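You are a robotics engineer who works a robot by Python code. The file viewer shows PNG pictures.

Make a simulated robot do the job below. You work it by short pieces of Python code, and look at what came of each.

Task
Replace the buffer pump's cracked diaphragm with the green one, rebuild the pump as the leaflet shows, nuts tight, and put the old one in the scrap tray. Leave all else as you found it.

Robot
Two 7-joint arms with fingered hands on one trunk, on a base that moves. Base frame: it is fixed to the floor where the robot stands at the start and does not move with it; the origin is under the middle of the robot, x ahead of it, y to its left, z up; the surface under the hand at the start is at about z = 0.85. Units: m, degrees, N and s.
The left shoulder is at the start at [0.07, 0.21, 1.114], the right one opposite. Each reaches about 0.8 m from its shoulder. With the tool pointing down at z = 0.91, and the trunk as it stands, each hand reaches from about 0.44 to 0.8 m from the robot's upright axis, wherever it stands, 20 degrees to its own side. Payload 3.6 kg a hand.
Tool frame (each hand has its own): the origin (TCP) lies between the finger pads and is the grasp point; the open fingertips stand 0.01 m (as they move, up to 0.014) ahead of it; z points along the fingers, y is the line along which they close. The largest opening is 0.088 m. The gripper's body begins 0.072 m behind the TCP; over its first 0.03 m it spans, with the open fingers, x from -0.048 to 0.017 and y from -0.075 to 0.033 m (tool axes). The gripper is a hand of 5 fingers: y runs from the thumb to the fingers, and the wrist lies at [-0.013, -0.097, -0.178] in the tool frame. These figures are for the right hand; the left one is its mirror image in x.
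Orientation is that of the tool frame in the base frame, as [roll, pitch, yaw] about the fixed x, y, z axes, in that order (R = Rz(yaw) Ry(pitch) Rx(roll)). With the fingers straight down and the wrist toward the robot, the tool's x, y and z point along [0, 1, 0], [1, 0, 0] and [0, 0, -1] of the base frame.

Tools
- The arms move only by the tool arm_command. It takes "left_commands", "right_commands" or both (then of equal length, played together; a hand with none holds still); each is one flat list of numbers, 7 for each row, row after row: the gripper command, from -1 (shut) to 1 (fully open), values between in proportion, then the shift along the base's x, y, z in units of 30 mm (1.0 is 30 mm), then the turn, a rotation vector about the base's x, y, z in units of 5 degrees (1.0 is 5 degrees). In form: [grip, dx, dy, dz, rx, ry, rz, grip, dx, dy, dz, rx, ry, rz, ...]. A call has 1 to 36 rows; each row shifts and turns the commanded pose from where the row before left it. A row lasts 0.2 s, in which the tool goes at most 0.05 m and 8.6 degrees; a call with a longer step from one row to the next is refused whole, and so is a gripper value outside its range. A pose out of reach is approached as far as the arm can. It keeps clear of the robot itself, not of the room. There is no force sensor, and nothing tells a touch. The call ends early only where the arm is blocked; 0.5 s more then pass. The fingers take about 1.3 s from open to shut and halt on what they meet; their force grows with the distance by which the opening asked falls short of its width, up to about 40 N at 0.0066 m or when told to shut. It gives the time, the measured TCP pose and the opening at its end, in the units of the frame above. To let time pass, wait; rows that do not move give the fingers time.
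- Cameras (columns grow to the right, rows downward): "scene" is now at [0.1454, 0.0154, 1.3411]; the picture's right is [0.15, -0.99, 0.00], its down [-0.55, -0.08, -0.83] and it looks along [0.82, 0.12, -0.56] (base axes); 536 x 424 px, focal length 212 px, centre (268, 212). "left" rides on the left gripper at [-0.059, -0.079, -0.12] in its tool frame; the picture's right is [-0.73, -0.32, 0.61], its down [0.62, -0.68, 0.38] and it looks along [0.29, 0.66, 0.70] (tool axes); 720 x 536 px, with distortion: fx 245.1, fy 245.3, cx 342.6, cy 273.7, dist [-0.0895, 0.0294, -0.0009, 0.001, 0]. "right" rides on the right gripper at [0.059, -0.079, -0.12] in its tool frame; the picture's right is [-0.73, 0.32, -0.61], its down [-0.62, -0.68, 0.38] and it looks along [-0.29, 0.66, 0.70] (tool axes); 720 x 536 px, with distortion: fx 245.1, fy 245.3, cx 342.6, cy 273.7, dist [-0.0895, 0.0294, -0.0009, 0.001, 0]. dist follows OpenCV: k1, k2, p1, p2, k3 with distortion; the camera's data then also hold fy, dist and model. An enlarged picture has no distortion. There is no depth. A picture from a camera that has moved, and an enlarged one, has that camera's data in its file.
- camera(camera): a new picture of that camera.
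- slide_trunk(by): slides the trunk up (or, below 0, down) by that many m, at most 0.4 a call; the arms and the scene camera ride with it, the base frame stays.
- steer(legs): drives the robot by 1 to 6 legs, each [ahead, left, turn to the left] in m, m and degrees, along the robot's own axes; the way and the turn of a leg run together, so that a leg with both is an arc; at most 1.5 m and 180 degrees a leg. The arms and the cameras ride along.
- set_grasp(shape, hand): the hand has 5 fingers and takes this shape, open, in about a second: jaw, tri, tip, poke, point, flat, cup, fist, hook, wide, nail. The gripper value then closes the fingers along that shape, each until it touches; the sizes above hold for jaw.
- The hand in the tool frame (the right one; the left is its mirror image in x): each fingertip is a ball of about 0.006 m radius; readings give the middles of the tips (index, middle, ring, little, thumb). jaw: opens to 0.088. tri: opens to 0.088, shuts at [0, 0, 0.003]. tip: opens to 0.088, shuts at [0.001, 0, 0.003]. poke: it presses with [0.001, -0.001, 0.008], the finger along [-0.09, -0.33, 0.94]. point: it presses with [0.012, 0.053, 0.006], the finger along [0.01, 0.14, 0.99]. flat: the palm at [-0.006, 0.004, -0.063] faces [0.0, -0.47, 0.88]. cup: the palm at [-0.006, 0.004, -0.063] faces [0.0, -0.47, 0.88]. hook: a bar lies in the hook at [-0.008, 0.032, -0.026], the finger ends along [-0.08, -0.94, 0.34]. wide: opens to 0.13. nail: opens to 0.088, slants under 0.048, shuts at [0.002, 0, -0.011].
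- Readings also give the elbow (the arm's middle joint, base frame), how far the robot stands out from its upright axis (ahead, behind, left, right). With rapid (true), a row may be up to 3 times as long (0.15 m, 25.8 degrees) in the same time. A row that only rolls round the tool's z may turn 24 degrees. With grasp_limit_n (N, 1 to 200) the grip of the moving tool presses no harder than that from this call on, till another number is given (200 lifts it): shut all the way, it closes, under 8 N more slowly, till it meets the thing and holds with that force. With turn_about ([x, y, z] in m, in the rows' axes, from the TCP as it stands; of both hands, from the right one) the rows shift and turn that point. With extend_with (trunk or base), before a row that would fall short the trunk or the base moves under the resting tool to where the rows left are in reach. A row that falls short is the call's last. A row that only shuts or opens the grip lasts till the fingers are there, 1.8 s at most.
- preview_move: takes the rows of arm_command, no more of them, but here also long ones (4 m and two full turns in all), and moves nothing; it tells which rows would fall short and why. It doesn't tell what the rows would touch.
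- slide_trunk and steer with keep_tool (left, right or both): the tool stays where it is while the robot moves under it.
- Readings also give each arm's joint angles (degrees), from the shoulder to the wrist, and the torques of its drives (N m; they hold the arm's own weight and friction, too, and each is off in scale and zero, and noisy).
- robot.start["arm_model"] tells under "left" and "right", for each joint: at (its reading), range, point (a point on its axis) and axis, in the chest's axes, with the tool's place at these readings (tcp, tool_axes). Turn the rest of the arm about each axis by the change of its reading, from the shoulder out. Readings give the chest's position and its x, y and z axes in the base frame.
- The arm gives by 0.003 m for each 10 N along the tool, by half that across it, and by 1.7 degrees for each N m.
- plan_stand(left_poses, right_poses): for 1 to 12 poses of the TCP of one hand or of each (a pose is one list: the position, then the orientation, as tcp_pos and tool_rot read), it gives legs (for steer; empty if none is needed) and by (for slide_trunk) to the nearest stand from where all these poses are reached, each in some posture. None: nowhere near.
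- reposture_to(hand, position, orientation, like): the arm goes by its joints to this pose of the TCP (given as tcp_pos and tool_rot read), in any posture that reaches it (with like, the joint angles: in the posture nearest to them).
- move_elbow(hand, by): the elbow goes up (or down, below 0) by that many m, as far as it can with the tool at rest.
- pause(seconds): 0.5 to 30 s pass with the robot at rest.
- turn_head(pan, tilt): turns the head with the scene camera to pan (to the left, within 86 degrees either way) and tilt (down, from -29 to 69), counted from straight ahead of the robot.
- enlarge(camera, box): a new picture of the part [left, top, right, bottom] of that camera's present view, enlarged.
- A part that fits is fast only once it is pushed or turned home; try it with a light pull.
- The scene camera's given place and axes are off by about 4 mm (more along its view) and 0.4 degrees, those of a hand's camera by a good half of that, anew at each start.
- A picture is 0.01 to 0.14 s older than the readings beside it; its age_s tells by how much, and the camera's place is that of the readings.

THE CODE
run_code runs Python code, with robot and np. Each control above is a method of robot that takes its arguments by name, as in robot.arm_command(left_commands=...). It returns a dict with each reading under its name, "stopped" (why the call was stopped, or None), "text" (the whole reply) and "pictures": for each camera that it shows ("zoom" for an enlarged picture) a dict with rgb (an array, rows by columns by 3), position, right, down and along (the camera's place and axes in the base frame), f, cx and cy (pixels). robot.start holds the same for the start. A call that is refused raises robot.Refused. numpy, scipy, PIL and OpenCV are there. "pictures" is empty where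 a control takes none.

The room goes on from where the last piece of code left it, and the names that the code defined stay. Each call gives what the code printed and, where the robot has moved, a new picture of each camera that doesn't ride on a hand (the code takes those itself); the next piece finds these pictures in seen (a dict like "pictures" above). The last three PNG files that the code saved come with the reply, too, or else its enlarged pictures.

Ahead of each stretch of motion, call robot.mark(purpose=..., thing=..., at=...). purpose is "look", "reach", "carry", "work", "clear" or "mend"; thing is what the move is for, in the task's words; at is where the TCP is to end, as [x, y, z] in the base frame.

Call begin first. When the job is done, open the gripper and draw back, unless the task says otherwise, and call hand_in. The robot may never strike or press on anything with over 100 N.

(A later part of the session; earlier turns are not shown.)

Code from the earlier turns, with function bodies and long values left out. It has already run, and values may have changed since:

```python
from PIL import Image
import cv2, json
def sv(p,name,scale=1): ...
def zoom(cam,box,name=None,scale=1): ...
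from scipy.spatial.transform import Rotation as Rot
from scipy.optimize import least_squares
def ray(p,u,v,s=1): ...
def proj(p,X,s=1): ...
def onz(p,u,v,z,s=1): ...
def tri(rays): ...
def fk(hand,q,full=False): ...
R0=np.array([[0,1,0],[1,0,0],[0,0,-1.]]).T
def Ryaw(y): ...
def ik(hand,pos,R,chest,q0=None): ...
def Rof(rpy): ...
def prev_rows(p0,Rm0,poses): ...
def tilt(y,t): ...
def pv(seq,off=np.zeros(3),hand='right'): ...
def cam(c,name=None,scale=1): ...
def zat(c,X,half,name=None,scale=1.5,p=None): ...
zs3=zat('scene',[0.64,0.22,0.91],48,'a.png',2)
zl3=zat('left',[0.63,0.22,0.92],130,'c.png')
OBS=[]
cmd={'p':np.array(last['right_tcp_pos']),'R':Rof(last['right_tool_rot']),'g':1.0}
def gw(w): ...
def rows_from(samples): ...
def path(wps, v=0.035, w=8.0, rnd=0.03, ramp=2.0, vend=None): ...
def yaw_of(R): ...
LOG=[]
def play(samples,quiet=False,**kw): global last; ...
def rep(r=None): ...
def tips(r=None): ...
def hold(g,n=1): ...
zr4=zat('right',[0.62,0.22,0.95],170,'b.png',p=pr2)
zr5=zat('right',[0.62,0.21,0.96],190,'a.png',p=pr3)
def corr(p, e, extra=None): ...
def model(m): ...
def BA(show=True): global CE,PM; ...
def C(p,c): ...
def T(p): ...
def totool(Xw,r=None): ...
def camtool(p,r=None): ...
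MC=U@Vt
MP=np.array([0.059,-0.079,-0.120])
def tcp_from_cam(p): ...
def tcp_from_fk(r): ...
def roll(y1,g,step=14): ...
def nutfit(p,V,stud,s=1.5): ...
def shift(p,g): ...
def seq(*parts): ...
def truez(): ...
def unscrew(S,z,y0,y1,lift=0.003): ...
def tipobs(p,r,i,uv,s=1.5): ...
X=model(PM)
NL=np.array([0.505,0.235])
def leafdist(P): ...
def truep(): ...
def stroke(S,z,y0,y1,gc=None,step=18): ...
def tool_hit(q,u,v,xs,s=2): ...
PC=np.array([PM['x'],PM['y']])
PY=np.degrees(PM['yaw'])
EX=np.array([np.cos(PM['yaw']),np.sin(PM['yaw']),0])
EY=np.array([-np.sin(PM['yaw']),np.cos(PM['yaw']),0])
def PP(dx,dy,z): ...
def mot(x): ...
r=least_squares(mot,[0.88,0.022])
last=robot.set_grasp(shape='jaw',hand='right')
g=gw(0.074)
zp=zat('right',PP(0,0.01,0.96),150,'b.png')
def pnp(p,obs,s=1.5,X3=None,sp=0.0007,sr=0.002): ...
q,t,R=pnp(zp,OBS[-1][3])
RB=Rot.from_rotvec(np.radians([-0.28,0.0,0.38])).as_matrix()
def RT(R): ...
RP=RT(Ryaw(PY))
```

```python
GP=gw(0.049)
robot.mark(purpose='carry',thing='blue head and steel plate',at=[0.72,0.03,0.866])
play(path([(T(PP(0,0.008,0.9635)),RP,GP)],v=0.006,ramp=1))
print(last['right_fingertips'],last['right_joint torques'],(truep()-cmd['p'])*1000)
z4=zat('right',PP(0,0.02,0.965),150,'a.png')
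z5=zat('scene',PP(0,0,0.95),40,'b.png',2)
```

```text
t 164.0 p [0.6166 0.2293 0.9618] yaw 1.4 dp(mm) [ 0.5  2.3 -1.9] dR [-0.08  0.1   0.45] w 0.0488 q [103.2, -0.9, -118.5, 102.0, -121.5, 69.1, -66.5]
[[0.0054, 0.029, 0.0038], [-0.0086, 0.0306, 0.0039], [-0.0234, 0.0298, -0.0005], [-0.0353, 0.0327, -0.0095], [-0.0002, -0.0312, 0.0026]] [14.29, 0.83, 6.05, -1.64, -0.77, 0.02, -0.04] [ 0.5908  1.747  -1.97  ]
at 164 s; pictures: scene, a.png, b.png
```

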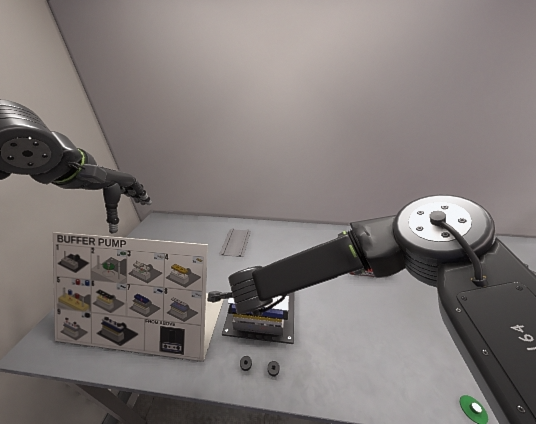

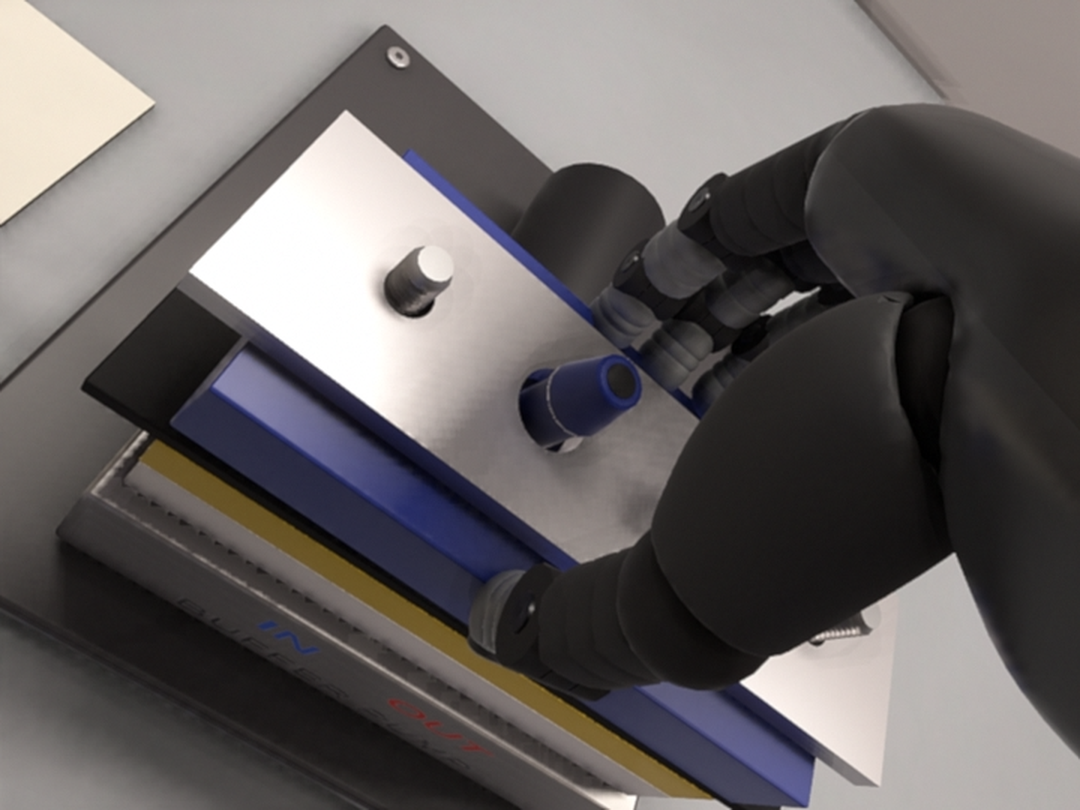

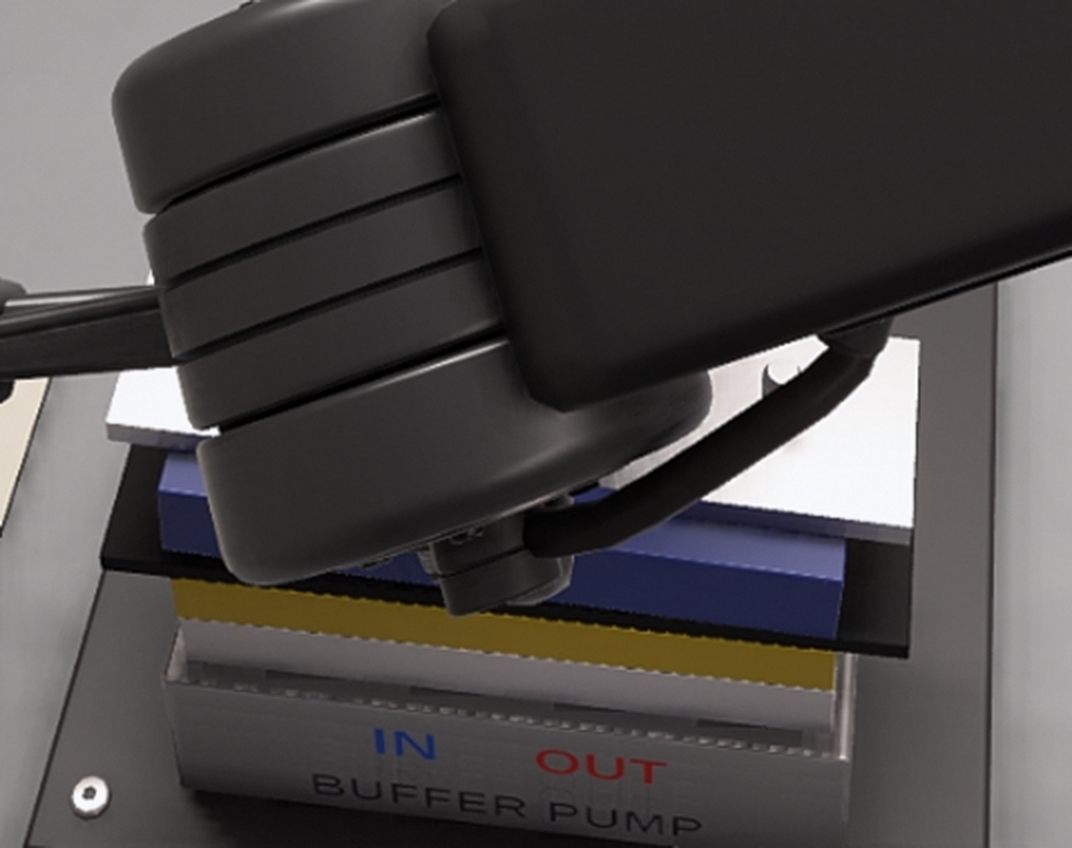

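```python
def overlay(p,s,pts=(),lines=(),balls=(),name='a.png',crop=None,up=1):
    im=cv2.resize(np.asarray(p['rgb']).astype('uint8'),None,fx=s,fy=s,interpolation=cv2.INTER_CUBIC).copy()
    for P in pts:
        u,v=proj(p,P,s)[0];cv2.circle(im,(int(u*16),int(v*16)),3*16,(255,0,0),1,cv2.LINE_AA,4)
    for L in lines:
        uv=proj(p,np.array(L),s);cv2.polylines(im,[np.int32(uv*16)],False,(0,255,0),1,cv2.LINE_AA,4)
    for P,r in balls:
        d=P-p['position'];d/=np.linalg.norm(d);a=np.cross(d,[0,0,1.]);a/=np.linalg.norm(a);b=np.cross(d,a);t=np.linspace(0,2*np.pi,40)
        uv=proj(p,P+r*(np.outer(np.cos(t),a)+np.outer(np.sin(t),b)),s);cv2.polylines(im,[np.int32(uv*16)],False,(255,255,0),1,cv2.LINE_AA,4)
    if crop: im=im[crop[1]:crop[3],crop[0]:crop[2]]
    Image.fromarray(im).save(name)
def tipsc(p,r):
    t,R=tcp_from_cam(p);return t+np.array(r['right_fingertips'])@R.T
tp=tips()
zt=zat('right',tp[4],55);overlay(C(zt,'right'),1.5,balls=[(P,0.006) for P in tipsc(zt,last)],name='a.png')
zt=zat('right',tp[1],55);overlay(C(zt,'right'),1.5,balls=[(P,0.006) for P in tipsc(zt,last)],name='b.png')
zt=zat('left',tp[4],50);overlay(C(zt,'left'),1.5,balls=[(P,0.006) for P in tp],name='c.png')
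for r in LOG[-3:]: print(r['right_grip_width'],r['right_fingertips'])
print(last['text'])
```

```text
0.0692 [[0.0048, 0.0411, 0.0032], [-0.0095, 0.041, 0.0029], [-0.0233, 0.0422, -0.0001], [-0.0357, 0.0423, -0.0132], [-0.0001, -0.041, 0.0022]]
0.0466 [[0.0048, 0.0301, 0.003], [-0.0089, 0.03, 0.0022], [-0.0229, 0.0311, -0.0003], [-0.0353, 0.0327, -0.0095], [0.0006, -0.0297, 0.0031]]
0.0488 [[0.0054, 0.029, 0.0038], [-0.0086, 0.0306, 0.0039], [-0.0234, 0.0298, -0.0005], [-0.0353, 0.0327, -0.0095], [-0.0002, -0.0312, 0.0026]]
time: 164.0
left_tcp_pos: [0.6064, 0.4788, 1.2194]
left_tool_rot: [-179.9, 0.1, 89.7]
left_grip_width: 0.0878
left_shape: jaw
left_fingertips: [[-0.0045, 0.0488, 0.001], [0.0088, 0.05, 0.0022], [0.0224, 0.0497, -0.0007], [0.0371, 0.0477, -0.0161], [0.0001, -0.0495, 0.0006]]
left_joint angles: [-1.4, 112.3, 21.8, 117.1, 97.8, -65.8, 37.0]
left_joint torques: [5.99, 8.41, 5.55, -3.8, -0.43, 0.13, 0.02]
left_elbow: [0.2501, 0.6283, 1.353]
right_tcp_pos: [0.6166, 0.2293, 0.9618]
right_tool_rot: [-179.9, -0.2, 91.4]
right_grip_width: 0.0488
right_shape: jaw
right_fingertips: [[0.0054, 0.029, 0.0038], [-0.0086, 0.0306, 0.0039], [-0.0234, 0.0298, -0.0005], [-0.0353, 0.0327, -0.0095], [-0.0002, -0.0312, 0.0026]]
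right_joint angles: [103.2, -0.9, -118.5, 102.0, -121.5, 69.1, -66.5]
right_joint torques: [14.29, 0.83, 6.05, -1.64, -0.77, 0.02, -0.04]
right_elbow: [0.5198, -0.0449, 1.283]
right joints allow a turn about the tool's z of: [50.0, -60.0]
trunk travel left (down, up): [-0.764, 0.176]
robot x, y, heading: [0.1523, 0.1398, -0.5]
stands out: [0.524, 0.267, 0.568, 0.272]
chest position: [0.1536, 0.1415, 1.2276]
chest axes: [[1.0, -0.0062, -0.0026], [0.0062, 1.0, -0.0015], [0.0027, 0.0015, 1.0]]
head pan, tilt: [8.5, 33.7]
at 164 s; pictures: a.png, b.png, c.png
```

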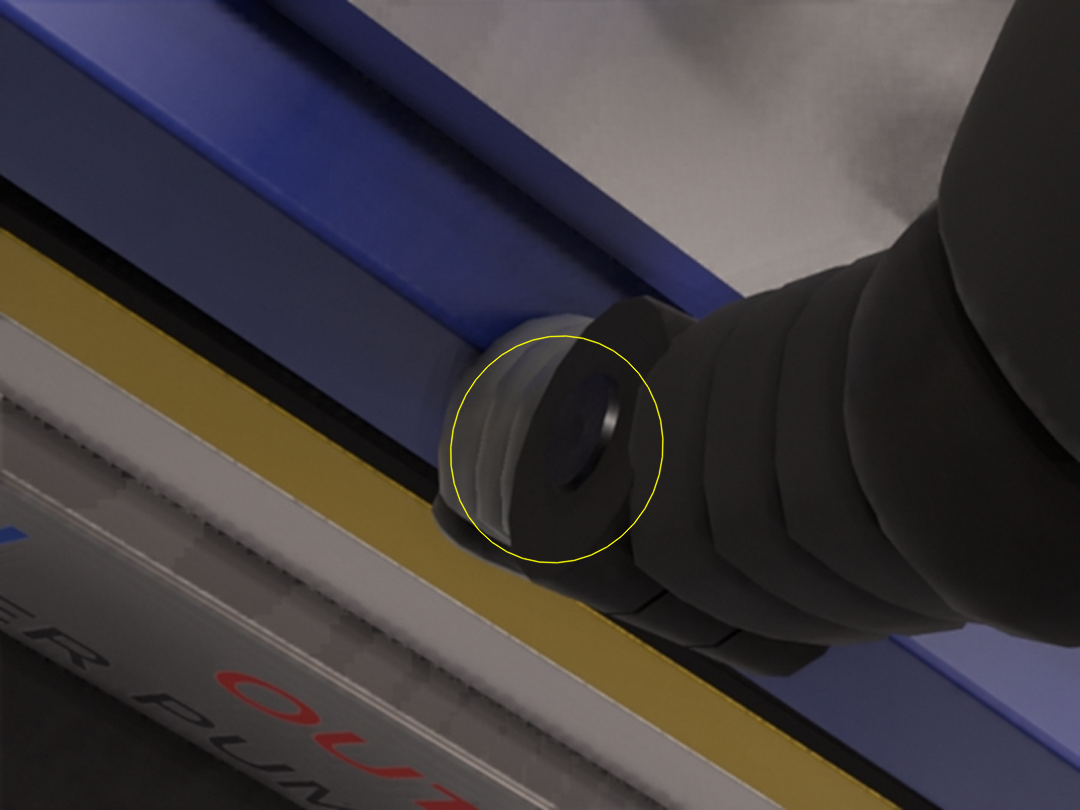

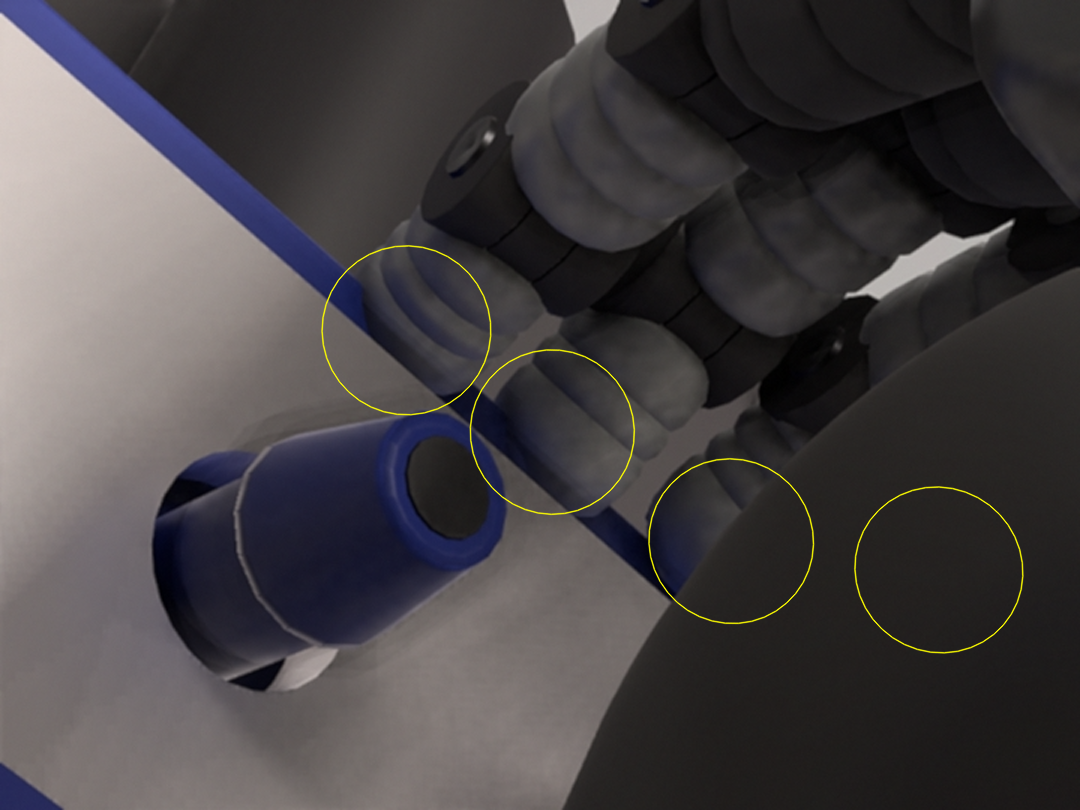

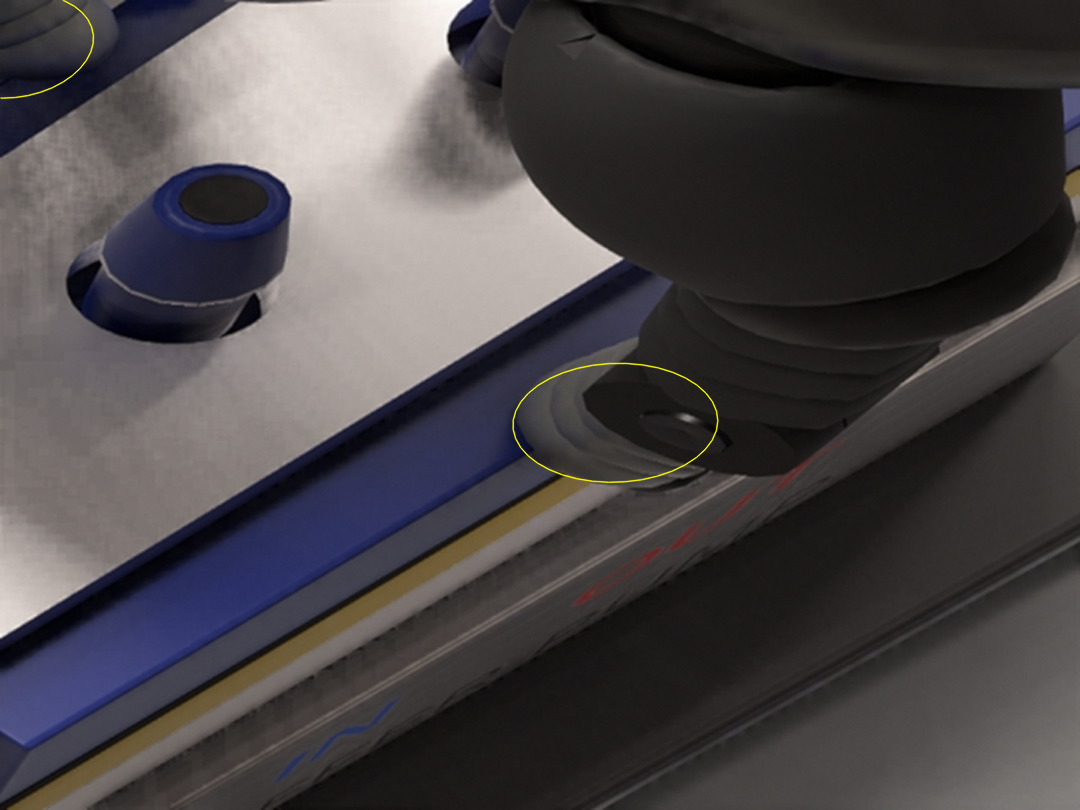

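```python
robot.mark(purpose='mend',thing='blue head',at=list(PP(0,0.002,0.947)))
play([(T(PP(0,0.008,0.960)),RP,GP),(T(PP(0,0.008,0.957)),RP,GP)]+[(T(PP(0,0.008,0.957)),RP,gw(0.066))]+[(T(PP(0,0.005,0.952)),RP,gw(0.066)),(T(PP(0,0.002,0.9475)),RP,gw(0.066))])
z1=zat('right',PP(0,0.02,0.95),150,'a.png')
play(hold(gw(0.040)),grasp_limit_n=25)
print(last['right_fingertips'],last['right_joint torques'])
z2=zat('right',PP(0,0.02,0.95),150,'b.png')
```

```text
t 166.2 p [0.6167 0.2233 0.9456] yaw 1.4 dp(mm) [ 0.4  2.3 -2.1] dR [-0.08  0.1   0.45] w 0.0672 q [101.7, -0.6, -120.1, 102.2, -123.8, 68.4, -65.2]
t 167.7 p [0.617  0.2236 0.9455] yaw 1.6 dp(mm) [ 0.7  2.6 -2.2] dR [-0.18 -0.1   0.65] w 0.0408 q [101.7, -0.6, -120.2, 102.1, -123.9, 68.4, -65.3]
[[0.0047, 0.029, 0.0032], [-0.0089, 0.0299, 0.003], [-0.0225, 0.0303, -0.0004], [-0.0358, 0.0309, -0.0104], [0.0008, -0.0286, 0.0025]] [12.36, 1.52, 4.28, -1.2, -0.24, 0.26, -0.02]
at 168 s; pictures: scene, a.png, b.png
```

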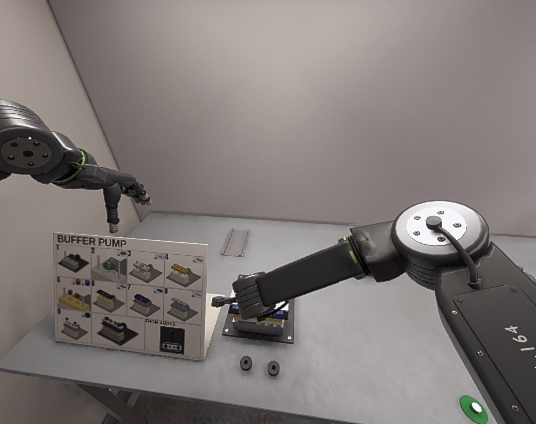

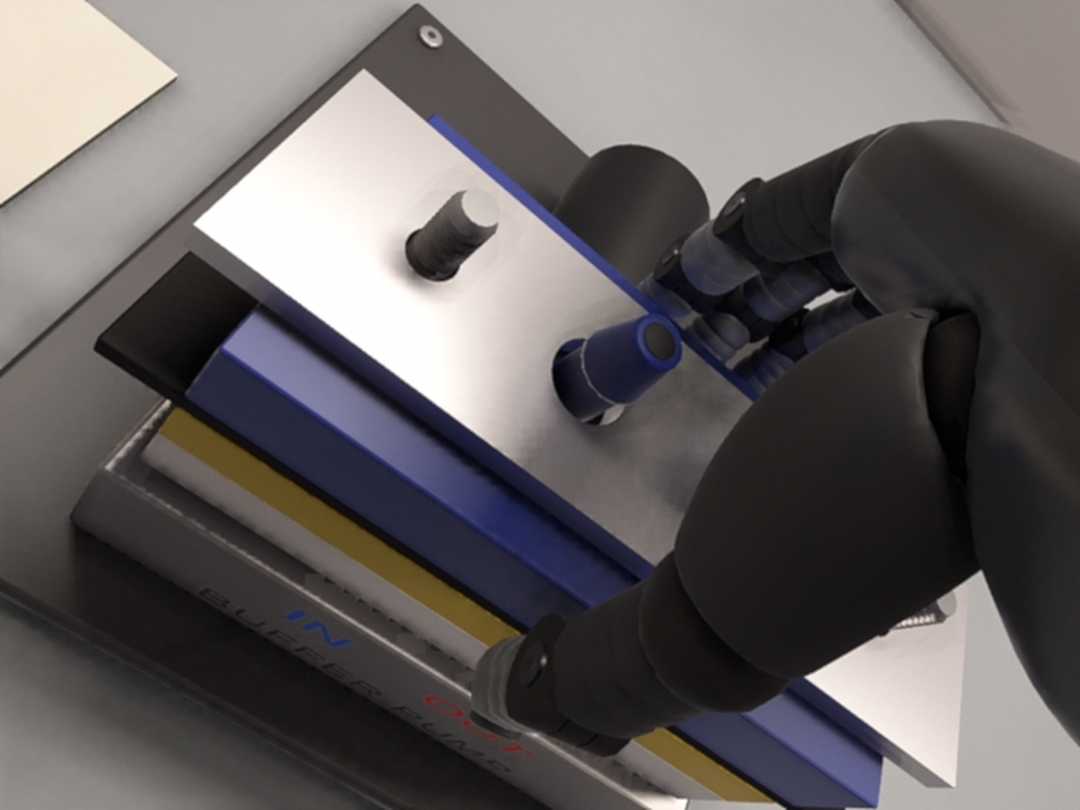

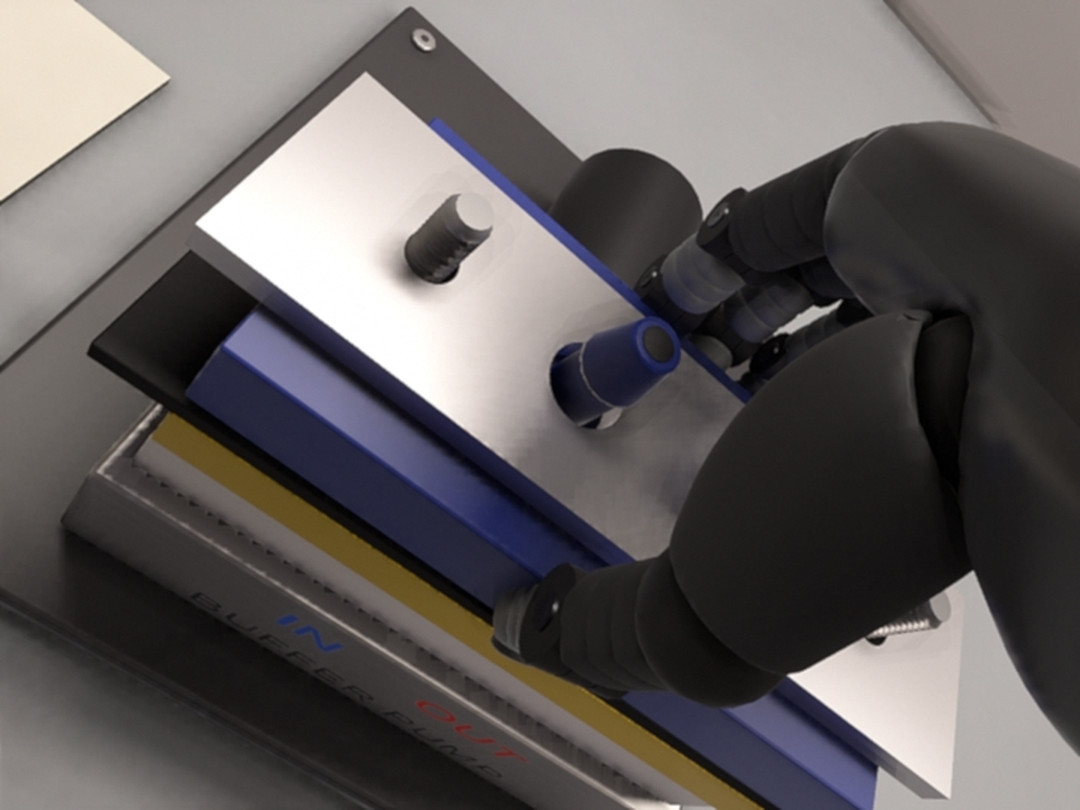

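```python
GP=gw(0.040)
robot.mark(purpose='carry',thing='blue head and steel plate',at=[0.72,0.03,0.866])
play(path([(T(PP(0,0.002,0.9605)),RP,GP)],v=0.005,ramp=1))
print(last['right_fingertips'],last['right_joint torques'],(truep()-cmd['p'])*1000)
z4=zat('right',PP(0,0.02,0.963),150,'a.png')
z5=zat('scene',PP(0,0,0.95),40,'b.png',2)
```

```text
t 169.1 p [0.6179 0.2246 0.9575] yaw 1.6 dp(mm) [ 1.6  3.6 -3.2] dR [-0.08  0.1   0.65] w 0.042 q [103.0, -0.1, -119.1, 102.7, -122.4, 68.7, -66.2]
[[0.0045, 0.0298, 0.0047], [-0.0103, 0.0292, 0.004], [-0.0242, 0.0296, 0.0004], [-0.0358, 0.0339, -0.0101], [0.0, -0.0303, 0.0033]] [14.82, 2.21, 5.32, -1.27, -0.55, 0.58, 0.0] [ 1.4724  3.6117 -2.7536]
at 169 s; pictures: scene, a.png, b.png
```

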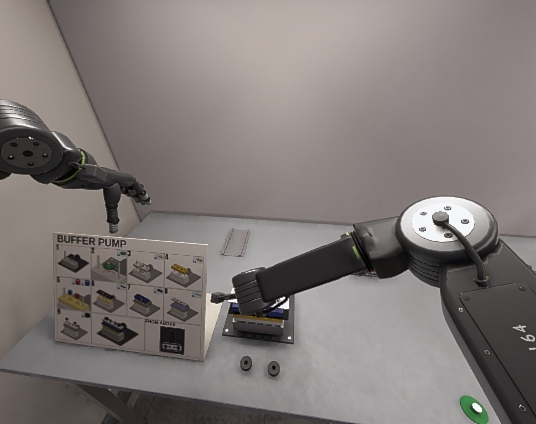

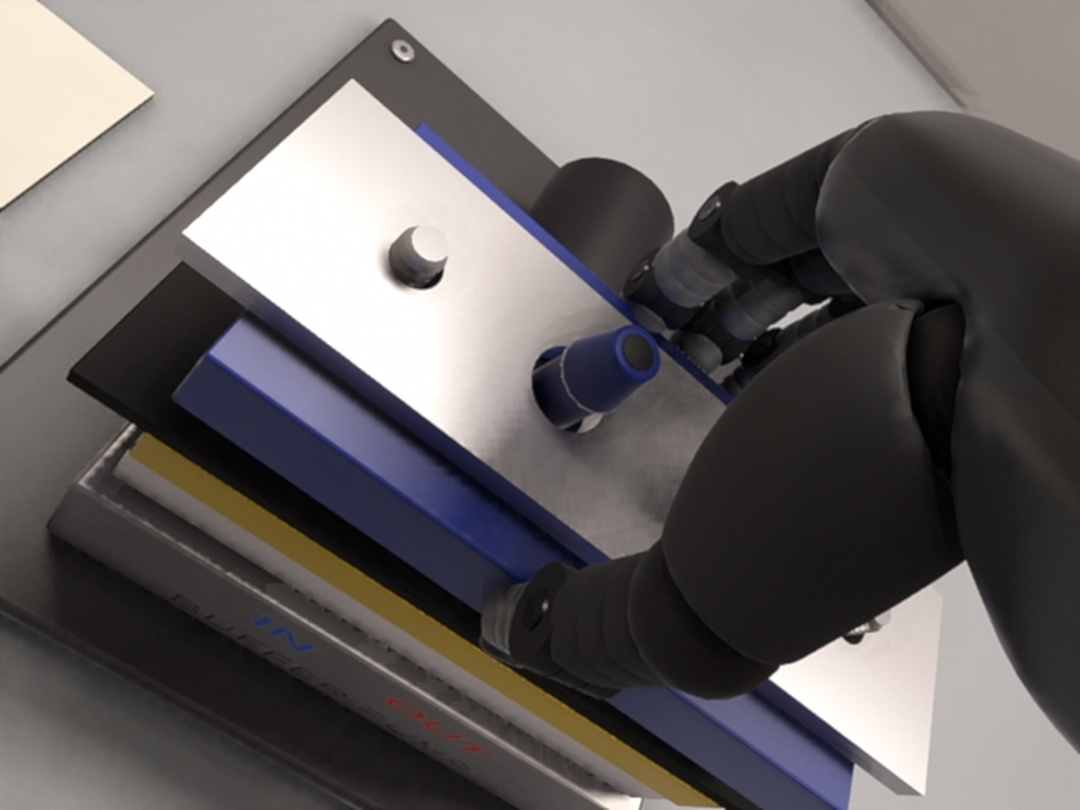

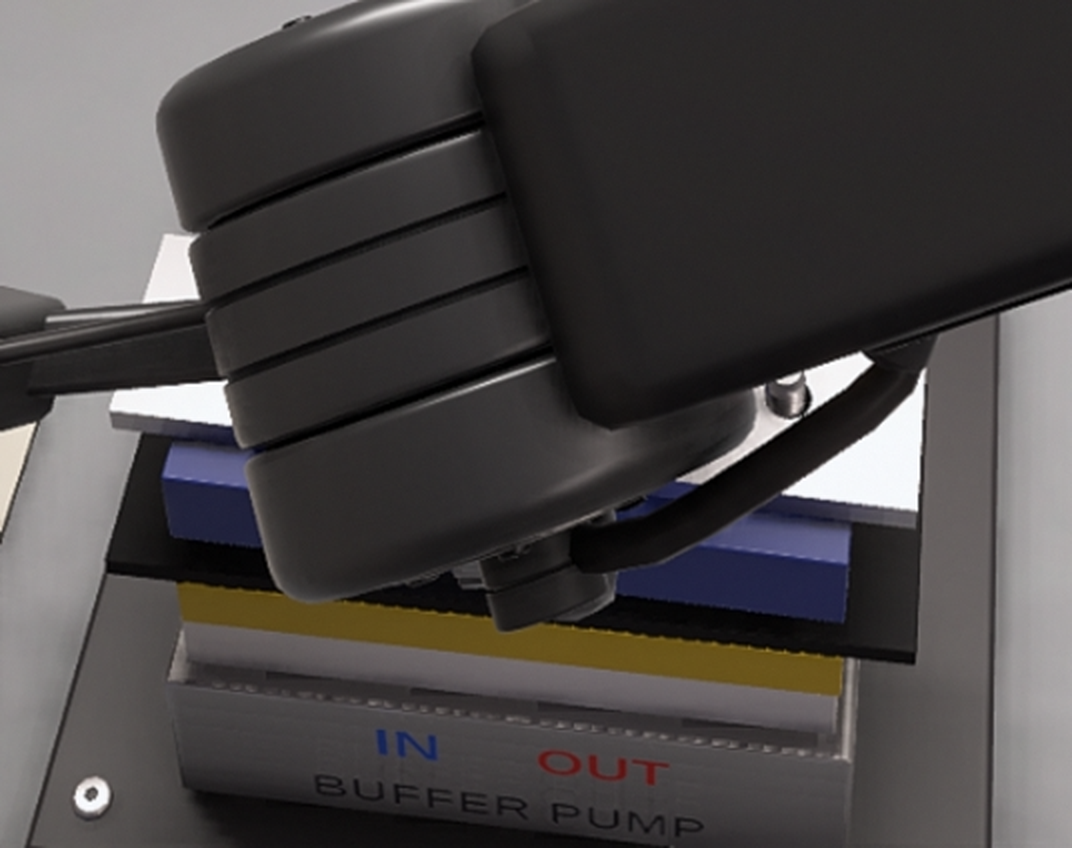

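```python
def local(k): return (X[k]-PP(0,0,0))@np.array([EX,EY,[0,0,1]]).T
LOC={k:local(k) for k in X};LOC['blbFL']=np.array([-PM['blx'],PM['bly'],PM['gz']]);LOC['blbFR']=np.array([-PM['blx'],-PM['bly'],PM['gz']])
def intool(p):
    q=dict(p);q['position']=MP.copy();q['right'],q['down'],q['along']=MC;return corr(q,CE['right'])
def partfit(p,obs,zc,s=1.5,show=True,pr=0.05):
    # pose of a part (its point 0,0,zc) in the tool frame; axes: x ahead, y left, z up at yaw 0
    q=intool(p);ks=list(obs);Y=np.array([LOC[k] for k in ks])-[0,0,zc];uv=np.array([obs[k] for k in ks],float)
    def f(e): return np.r_[(proj(q,(Y@Rot.from_rotvec(e[3:]).as_matrix().T+e[:3])@R0,s)-uv).ravel()/1.5,e[3:5]/pr]
    r=least_squares(f,np.zeros(6),x_scale=1e-3)
    if show: print('in hand mm',r.x[:3]*1000,'deg',np.degrees(r.x[3:]),'rms',1.5*np.sqrt((r.fun**2).mean()))
    return r.x
partfit(z2,dict(stBL=(366,72),stFL=(196,221),blFL=(221,346),blBL=(436,116),barbL=(657,342),stFR=(950,797),blbFL=(187,393)),0.945)
partfit(z4,dict(stBL=(352,79),stFL=(182,232),blFL=(208,353),blBL=(421,123),barbL=(637,352),stFR=(925,795),blbFL=(173,397)),0.945)
def fix(name=None,box=(225,195,555,441)): return zoom('right',box,name,1.5)
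f0=fix('a.png')
last=robot.pause(seconds=1.0);rep();print(last['right_fingertips'])
f1=fix('b.png')
```

```text
in hand mm [ 1.1396 -3.3181 -1.5778] deg [-0.4526 -0.4505 -1.0125] rms 0.9512374661003077
in hand mm [-0.1207 -4.1174 -5.1736] deg [-0.0159 -0.5888 -1.0445] rms 0.8622048932476942
t 170.1 p [0.6178 0.2244 0.9575] yaw 1.6 dp(mm) [ 1.5  3.4 -3.2] dR [-0.08  0.1   0.65] w 0.0398 q [103.0, -0.1, -119.1, 102.7, -122.4, 68.7, -66.3]
[[0.0056, 0.0292, 0.0039], [-0.0087, 0.0289, 0.0031], [-0.023, 0.0287, 0.0], [-0.036, 0.0346, -0.0093], [0.0, -0.0303, 0.0033]]
at 170 s; pictures: scene, a.png, b.png
```

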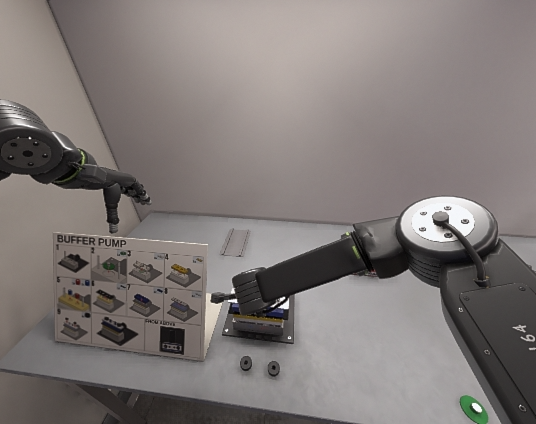

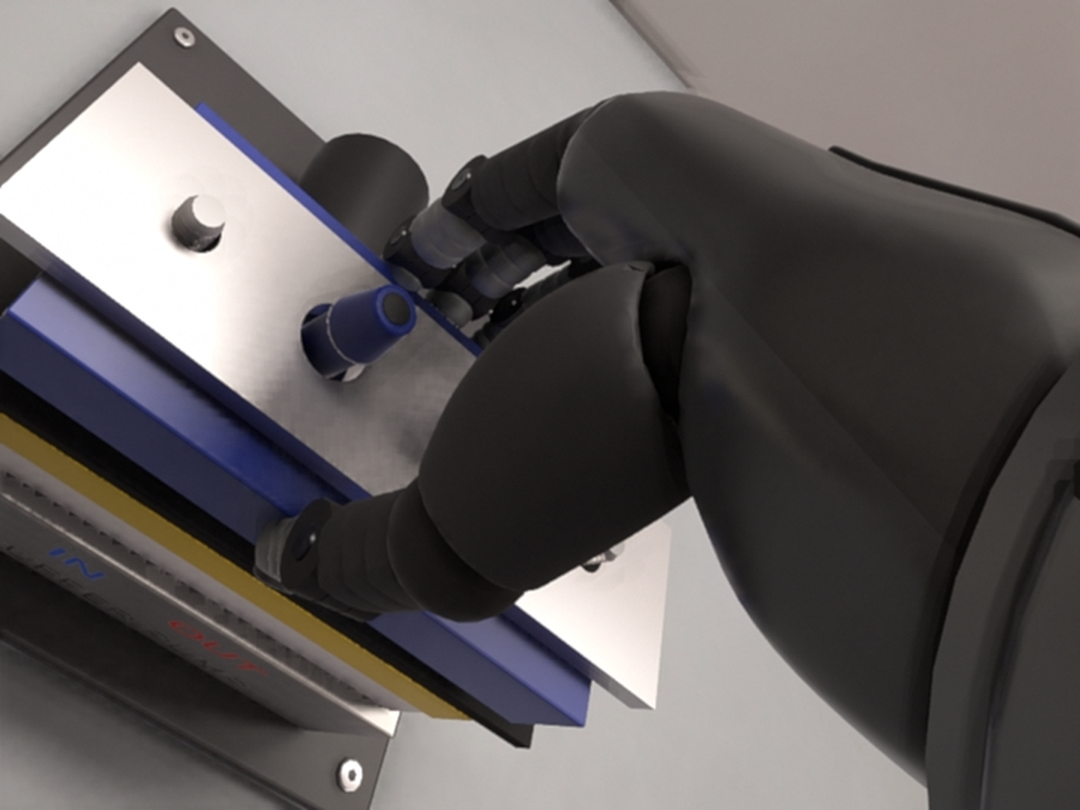

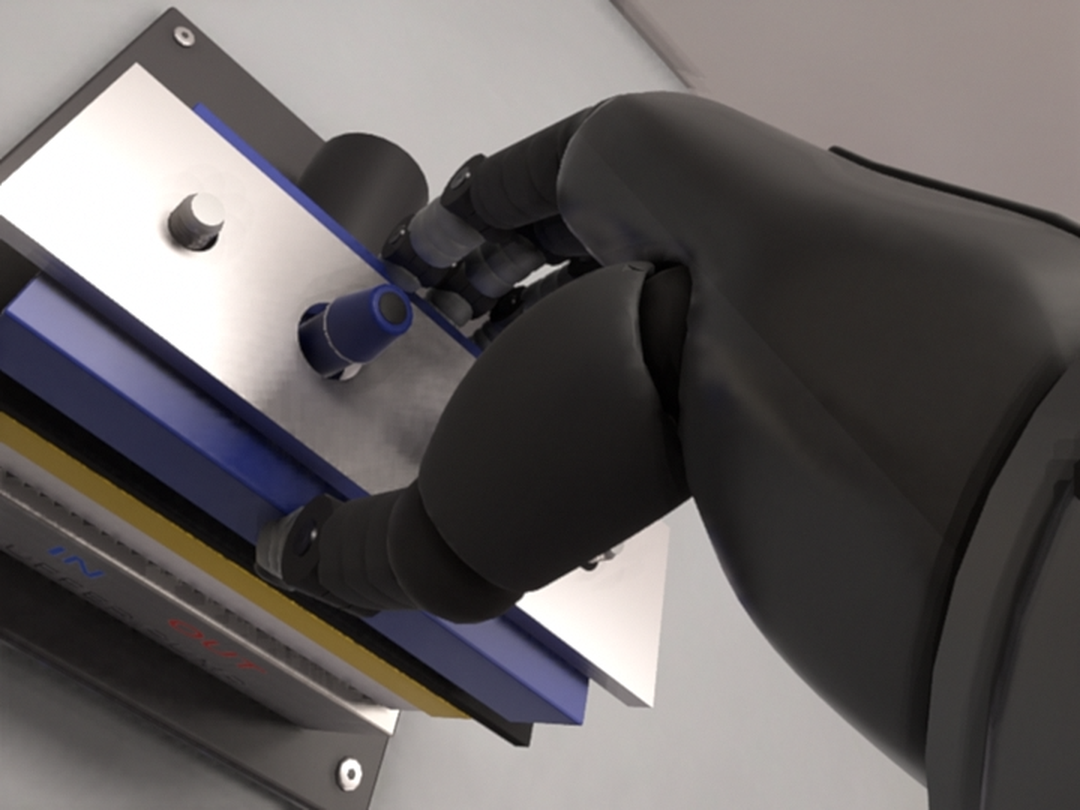

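```python
RA=RT(Ryaw(PY+1.2))
play(path([(T(PP(0,0.002,0.963)),RA,GP),(T(PP(0,0.002,0.978)),RA,GP)],v=0.005,w=1,ramp=1,rnd=0.001))
print(last['right_fingertips'],last['right_joint torques'],(truep()-cmd['p'])*1000)
def fix(name=None,box=(180,190,510,436)): return zoom('right',box,name,1.5)
z6=fix('a.png')
z7=zat('scene',PP(0,0,0.95),40,'b.png',2)
```

```text
t 172.0 p [0.6162 0.2243 0.9777] yaw 2.7 dp(mm) [-0.1  3.3 -0.5] dR [-0.09  0.21  0.55] w 0.0446 q [105.2, 1.1, -117.5, 104.1, -120.4, 68.8, -68.5]
[[0.0055, 0.0288, 0.0035], [-0.0087, 0.0289, 0.0031], [-0.023, 0.0287, 0.0], [-0.036, 0.0346, -0.0093], [0.001, -0.0307, 0.0034]] [14.39, 1.92, 5.23, -1.35, -0.43, 0.42, -0.06] [ 0.4563  2.6741 -0.9994]
at 172 s; pictures: scene, a.png, b.png
```

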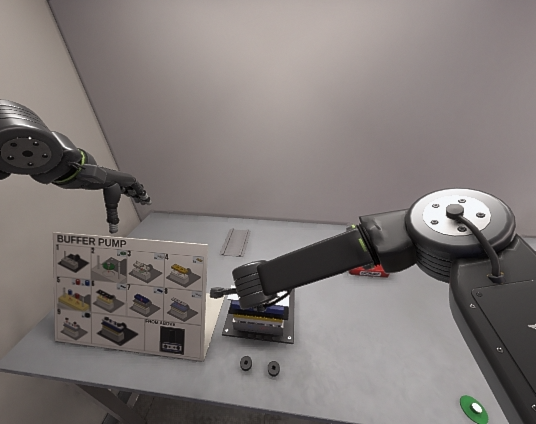

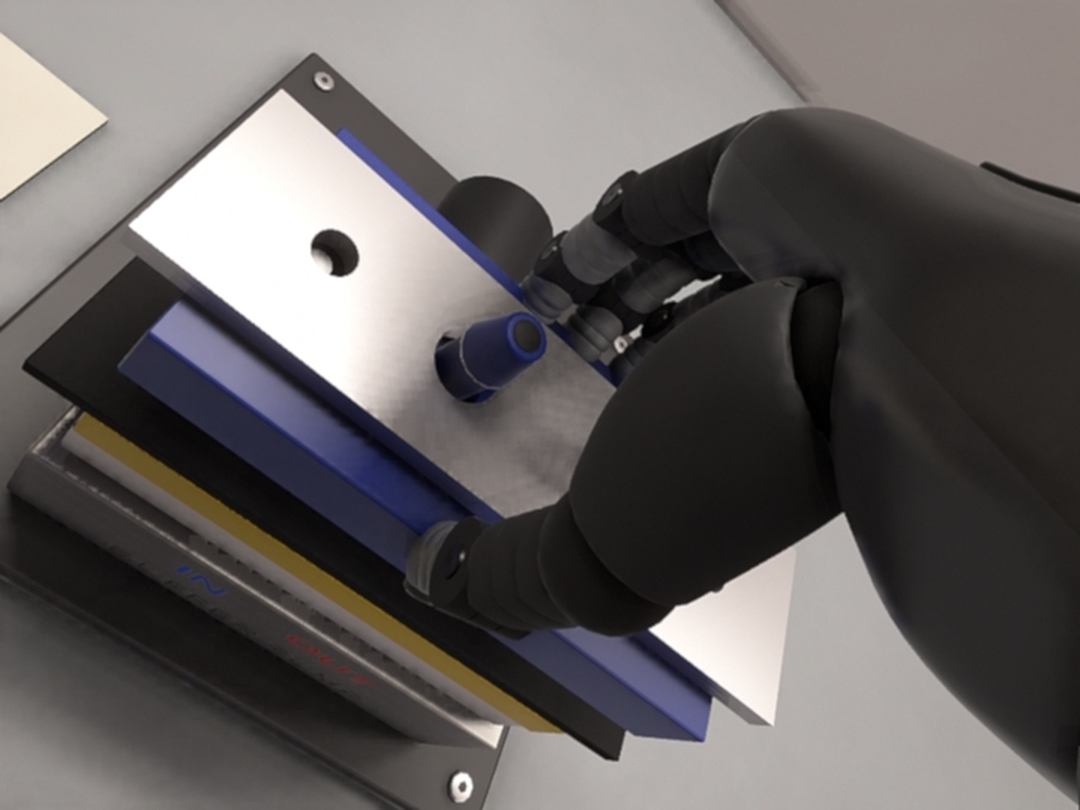

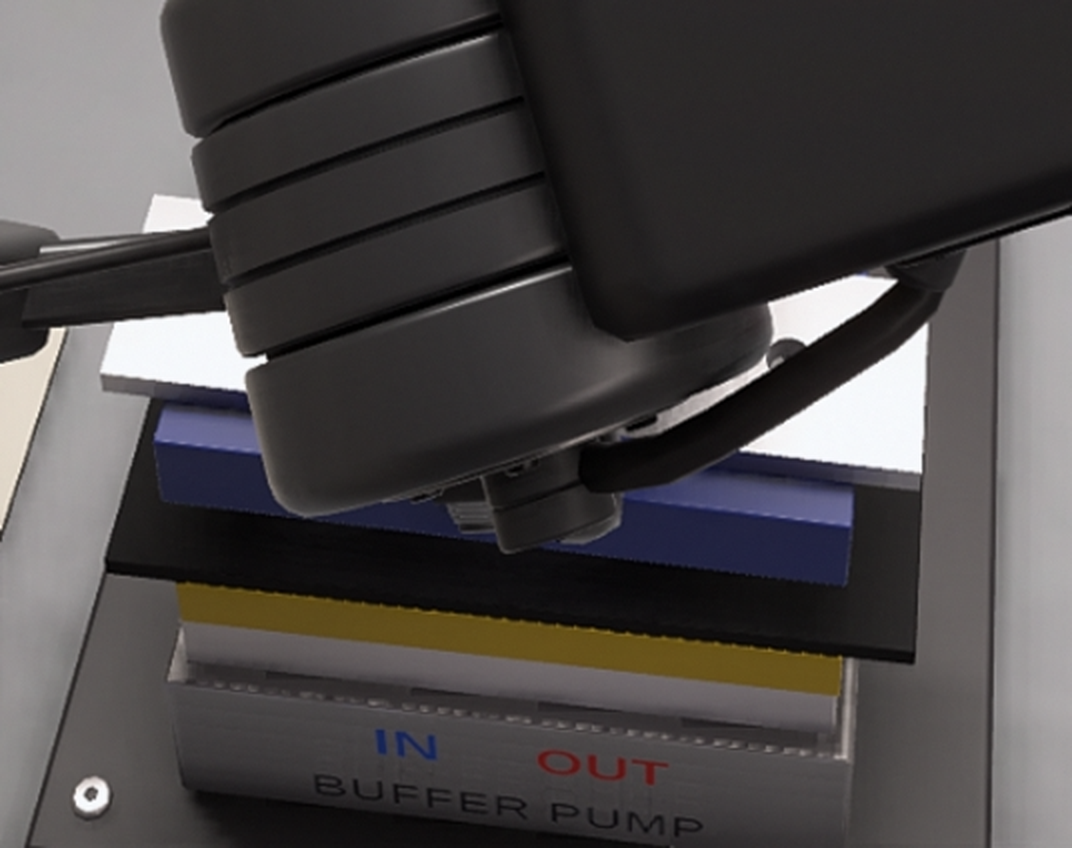

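```python
e=partfit(z6,dict(stBL=(281,89),stFL=(129,224),blFL=(151,330),blBL=(342,127),barbL=(525,335),stFR=(774,725),blbFL=(118,369),blFR=(704,741)),0.945)
q,t,R=pnp(z6,dict(scBL=(324,81),scFR=(461,786),gFL=(22,364),gFR=(619,759),bBL=(316,53),scBR=(623,344)))
print('part centre',t+(R@R0.T)@e[:3]-PP(0,0,0.945),'yaw',yaw_of(R)+np.degrees(e[5])-PY)
zt=zat('right',tips()[4],55,'a.png')
zt=zat('left',PP(0,0,0.97),90,'b.png')
```

```text
in hand mm [ -0.0529  -3.3511 -11.2485] deg [ 1.1066 -0.6091 -1.5552] rms 1.291600258659526
pnp rms px 1.8 corr [ 0.7783  0.4789  0.6032  0.7742  0.5996 -1.7329] tcp [0.6171 0.2238 0.9767] -cmd [ 0.8129  2.8105 -1.4684] rot [-0.2443  0.167   0.4276]
part centre [ 0.0003 -0.0004  0.0205] yaw -0.30801816700730456
at 172 s; pictures: a.png, b.png
```

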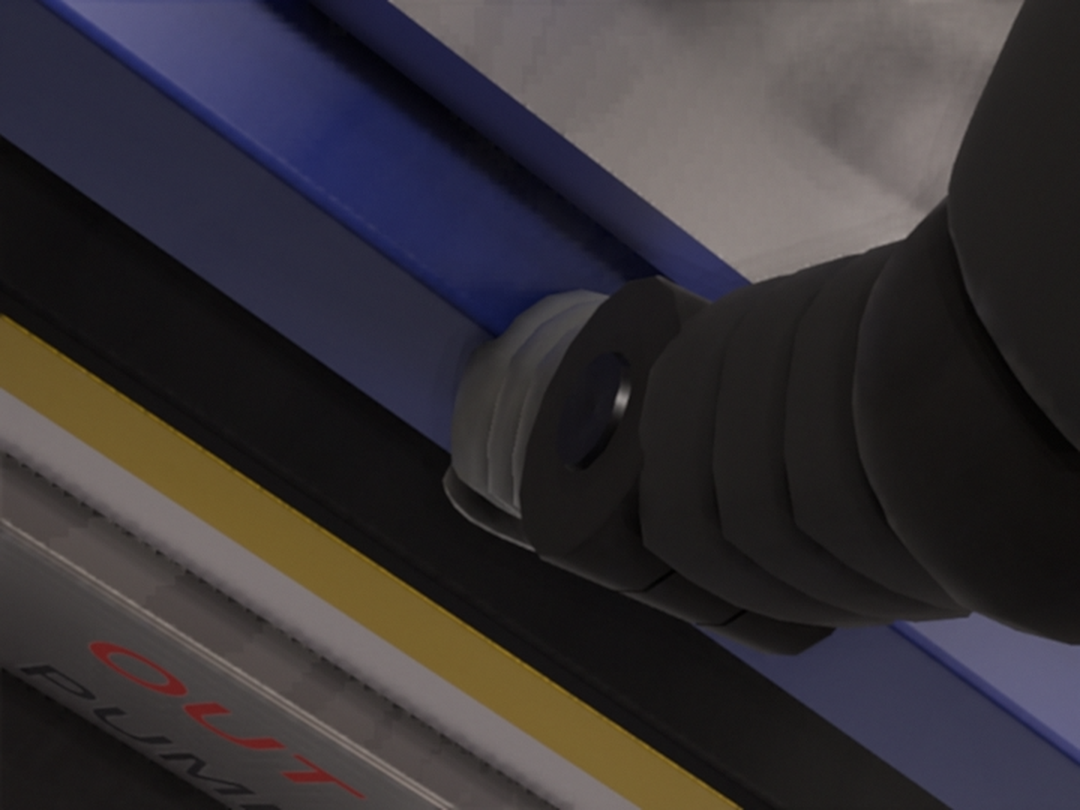

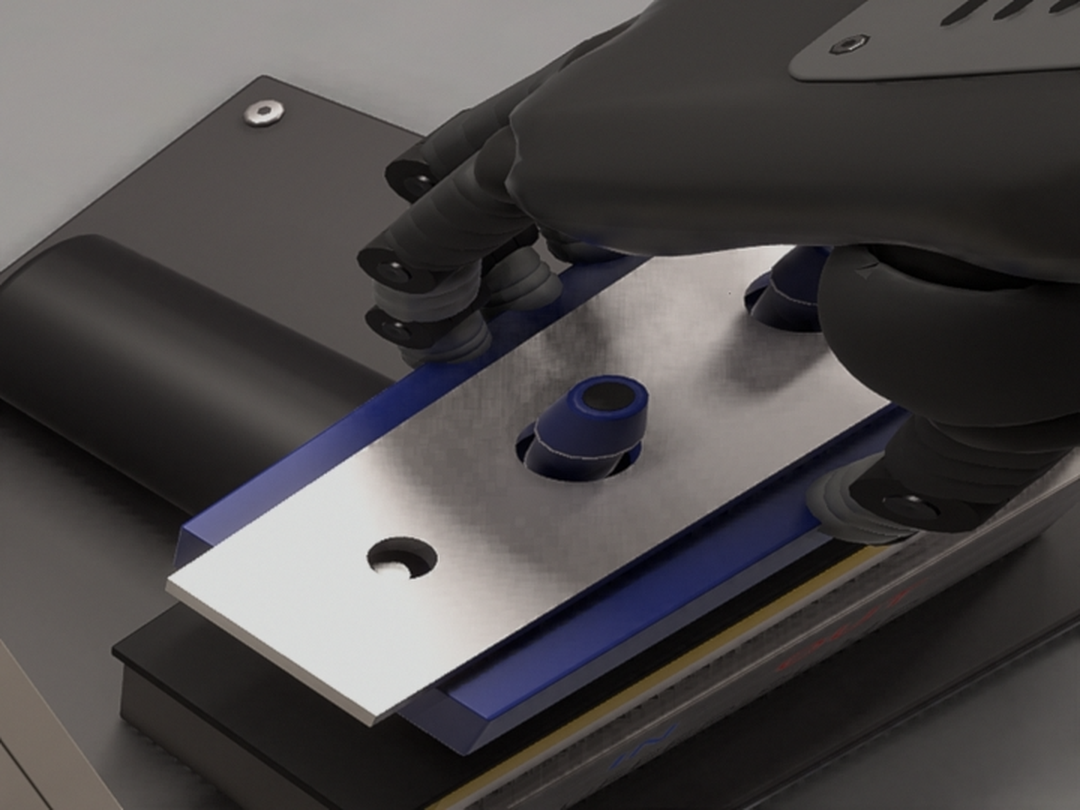

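```python
robot.mark(purpose='mend',thing='blue head',at=list(PP(0,0.002,0.947)))
play(path([(T(PP(0,0.002,0.9555)),RA,GP)],v=0.006,ramp=1))
z8=fix('a.png')
bias=np.array([0.0007,0.0026,-0.0010]);RA=RT(Ryaw(PY+1.4))
play(hold(gw(0.066))+[(T(PP(0,0.002,0.951)),RA,gw(0.066)),(T(PP(0,0.002,0.9465)),RA,gw(0.066))])
z9=fix('b.png')
play(hold(-1.0),grasp_limit_n=200)
print(last['right_fingertips'],last['right_joint torques'])
z10=fix('c.png')
```

```text
t 173.6 p [0.6181 0.2252 0.9613] yaw 2.8 dp(mm) [1.8 4.2 5.6] dR [-0.15 -0.6   0.65] w 0.0389 q [103.2, 0.1, -119.0, 102.8, -123.2, 68.2, -67.2]
t 175.9 p [0.6164 0.2226 0.9468] yaw 2.6 dp(mm) [ 0.3  2.3 -0.7] dR [-0.19  0.2   0.25] w 0.0646 q [101.7, 0.0, -120.1, 102.4, -124.2, 67.7, -66.4]
t 177.1 p [0.617  0.224  0.9458] yaw 2.7 dp(mm) [ 0.9  3.7 -1.7] dR [-0.09  0.31  0.35] w 0.0411 q [101.6, 0.0, -120.1, 102.5, -124.2, 67.6, -66.4]
[[0.0044, 0.0291, 0.0033], [-0.0086, 0.0297, 0.002], [-0.0235, 0.0298, 0.0007], [-0.0357, 0.0342, -0.0102], [0.0007, -0.0268, 0.0029]] [14.73, 2.1, 4.82, -2.41, -0.89, 0.86, 0.06]
at 177 s; pictures: scene, a.png, b.png, c.png
```

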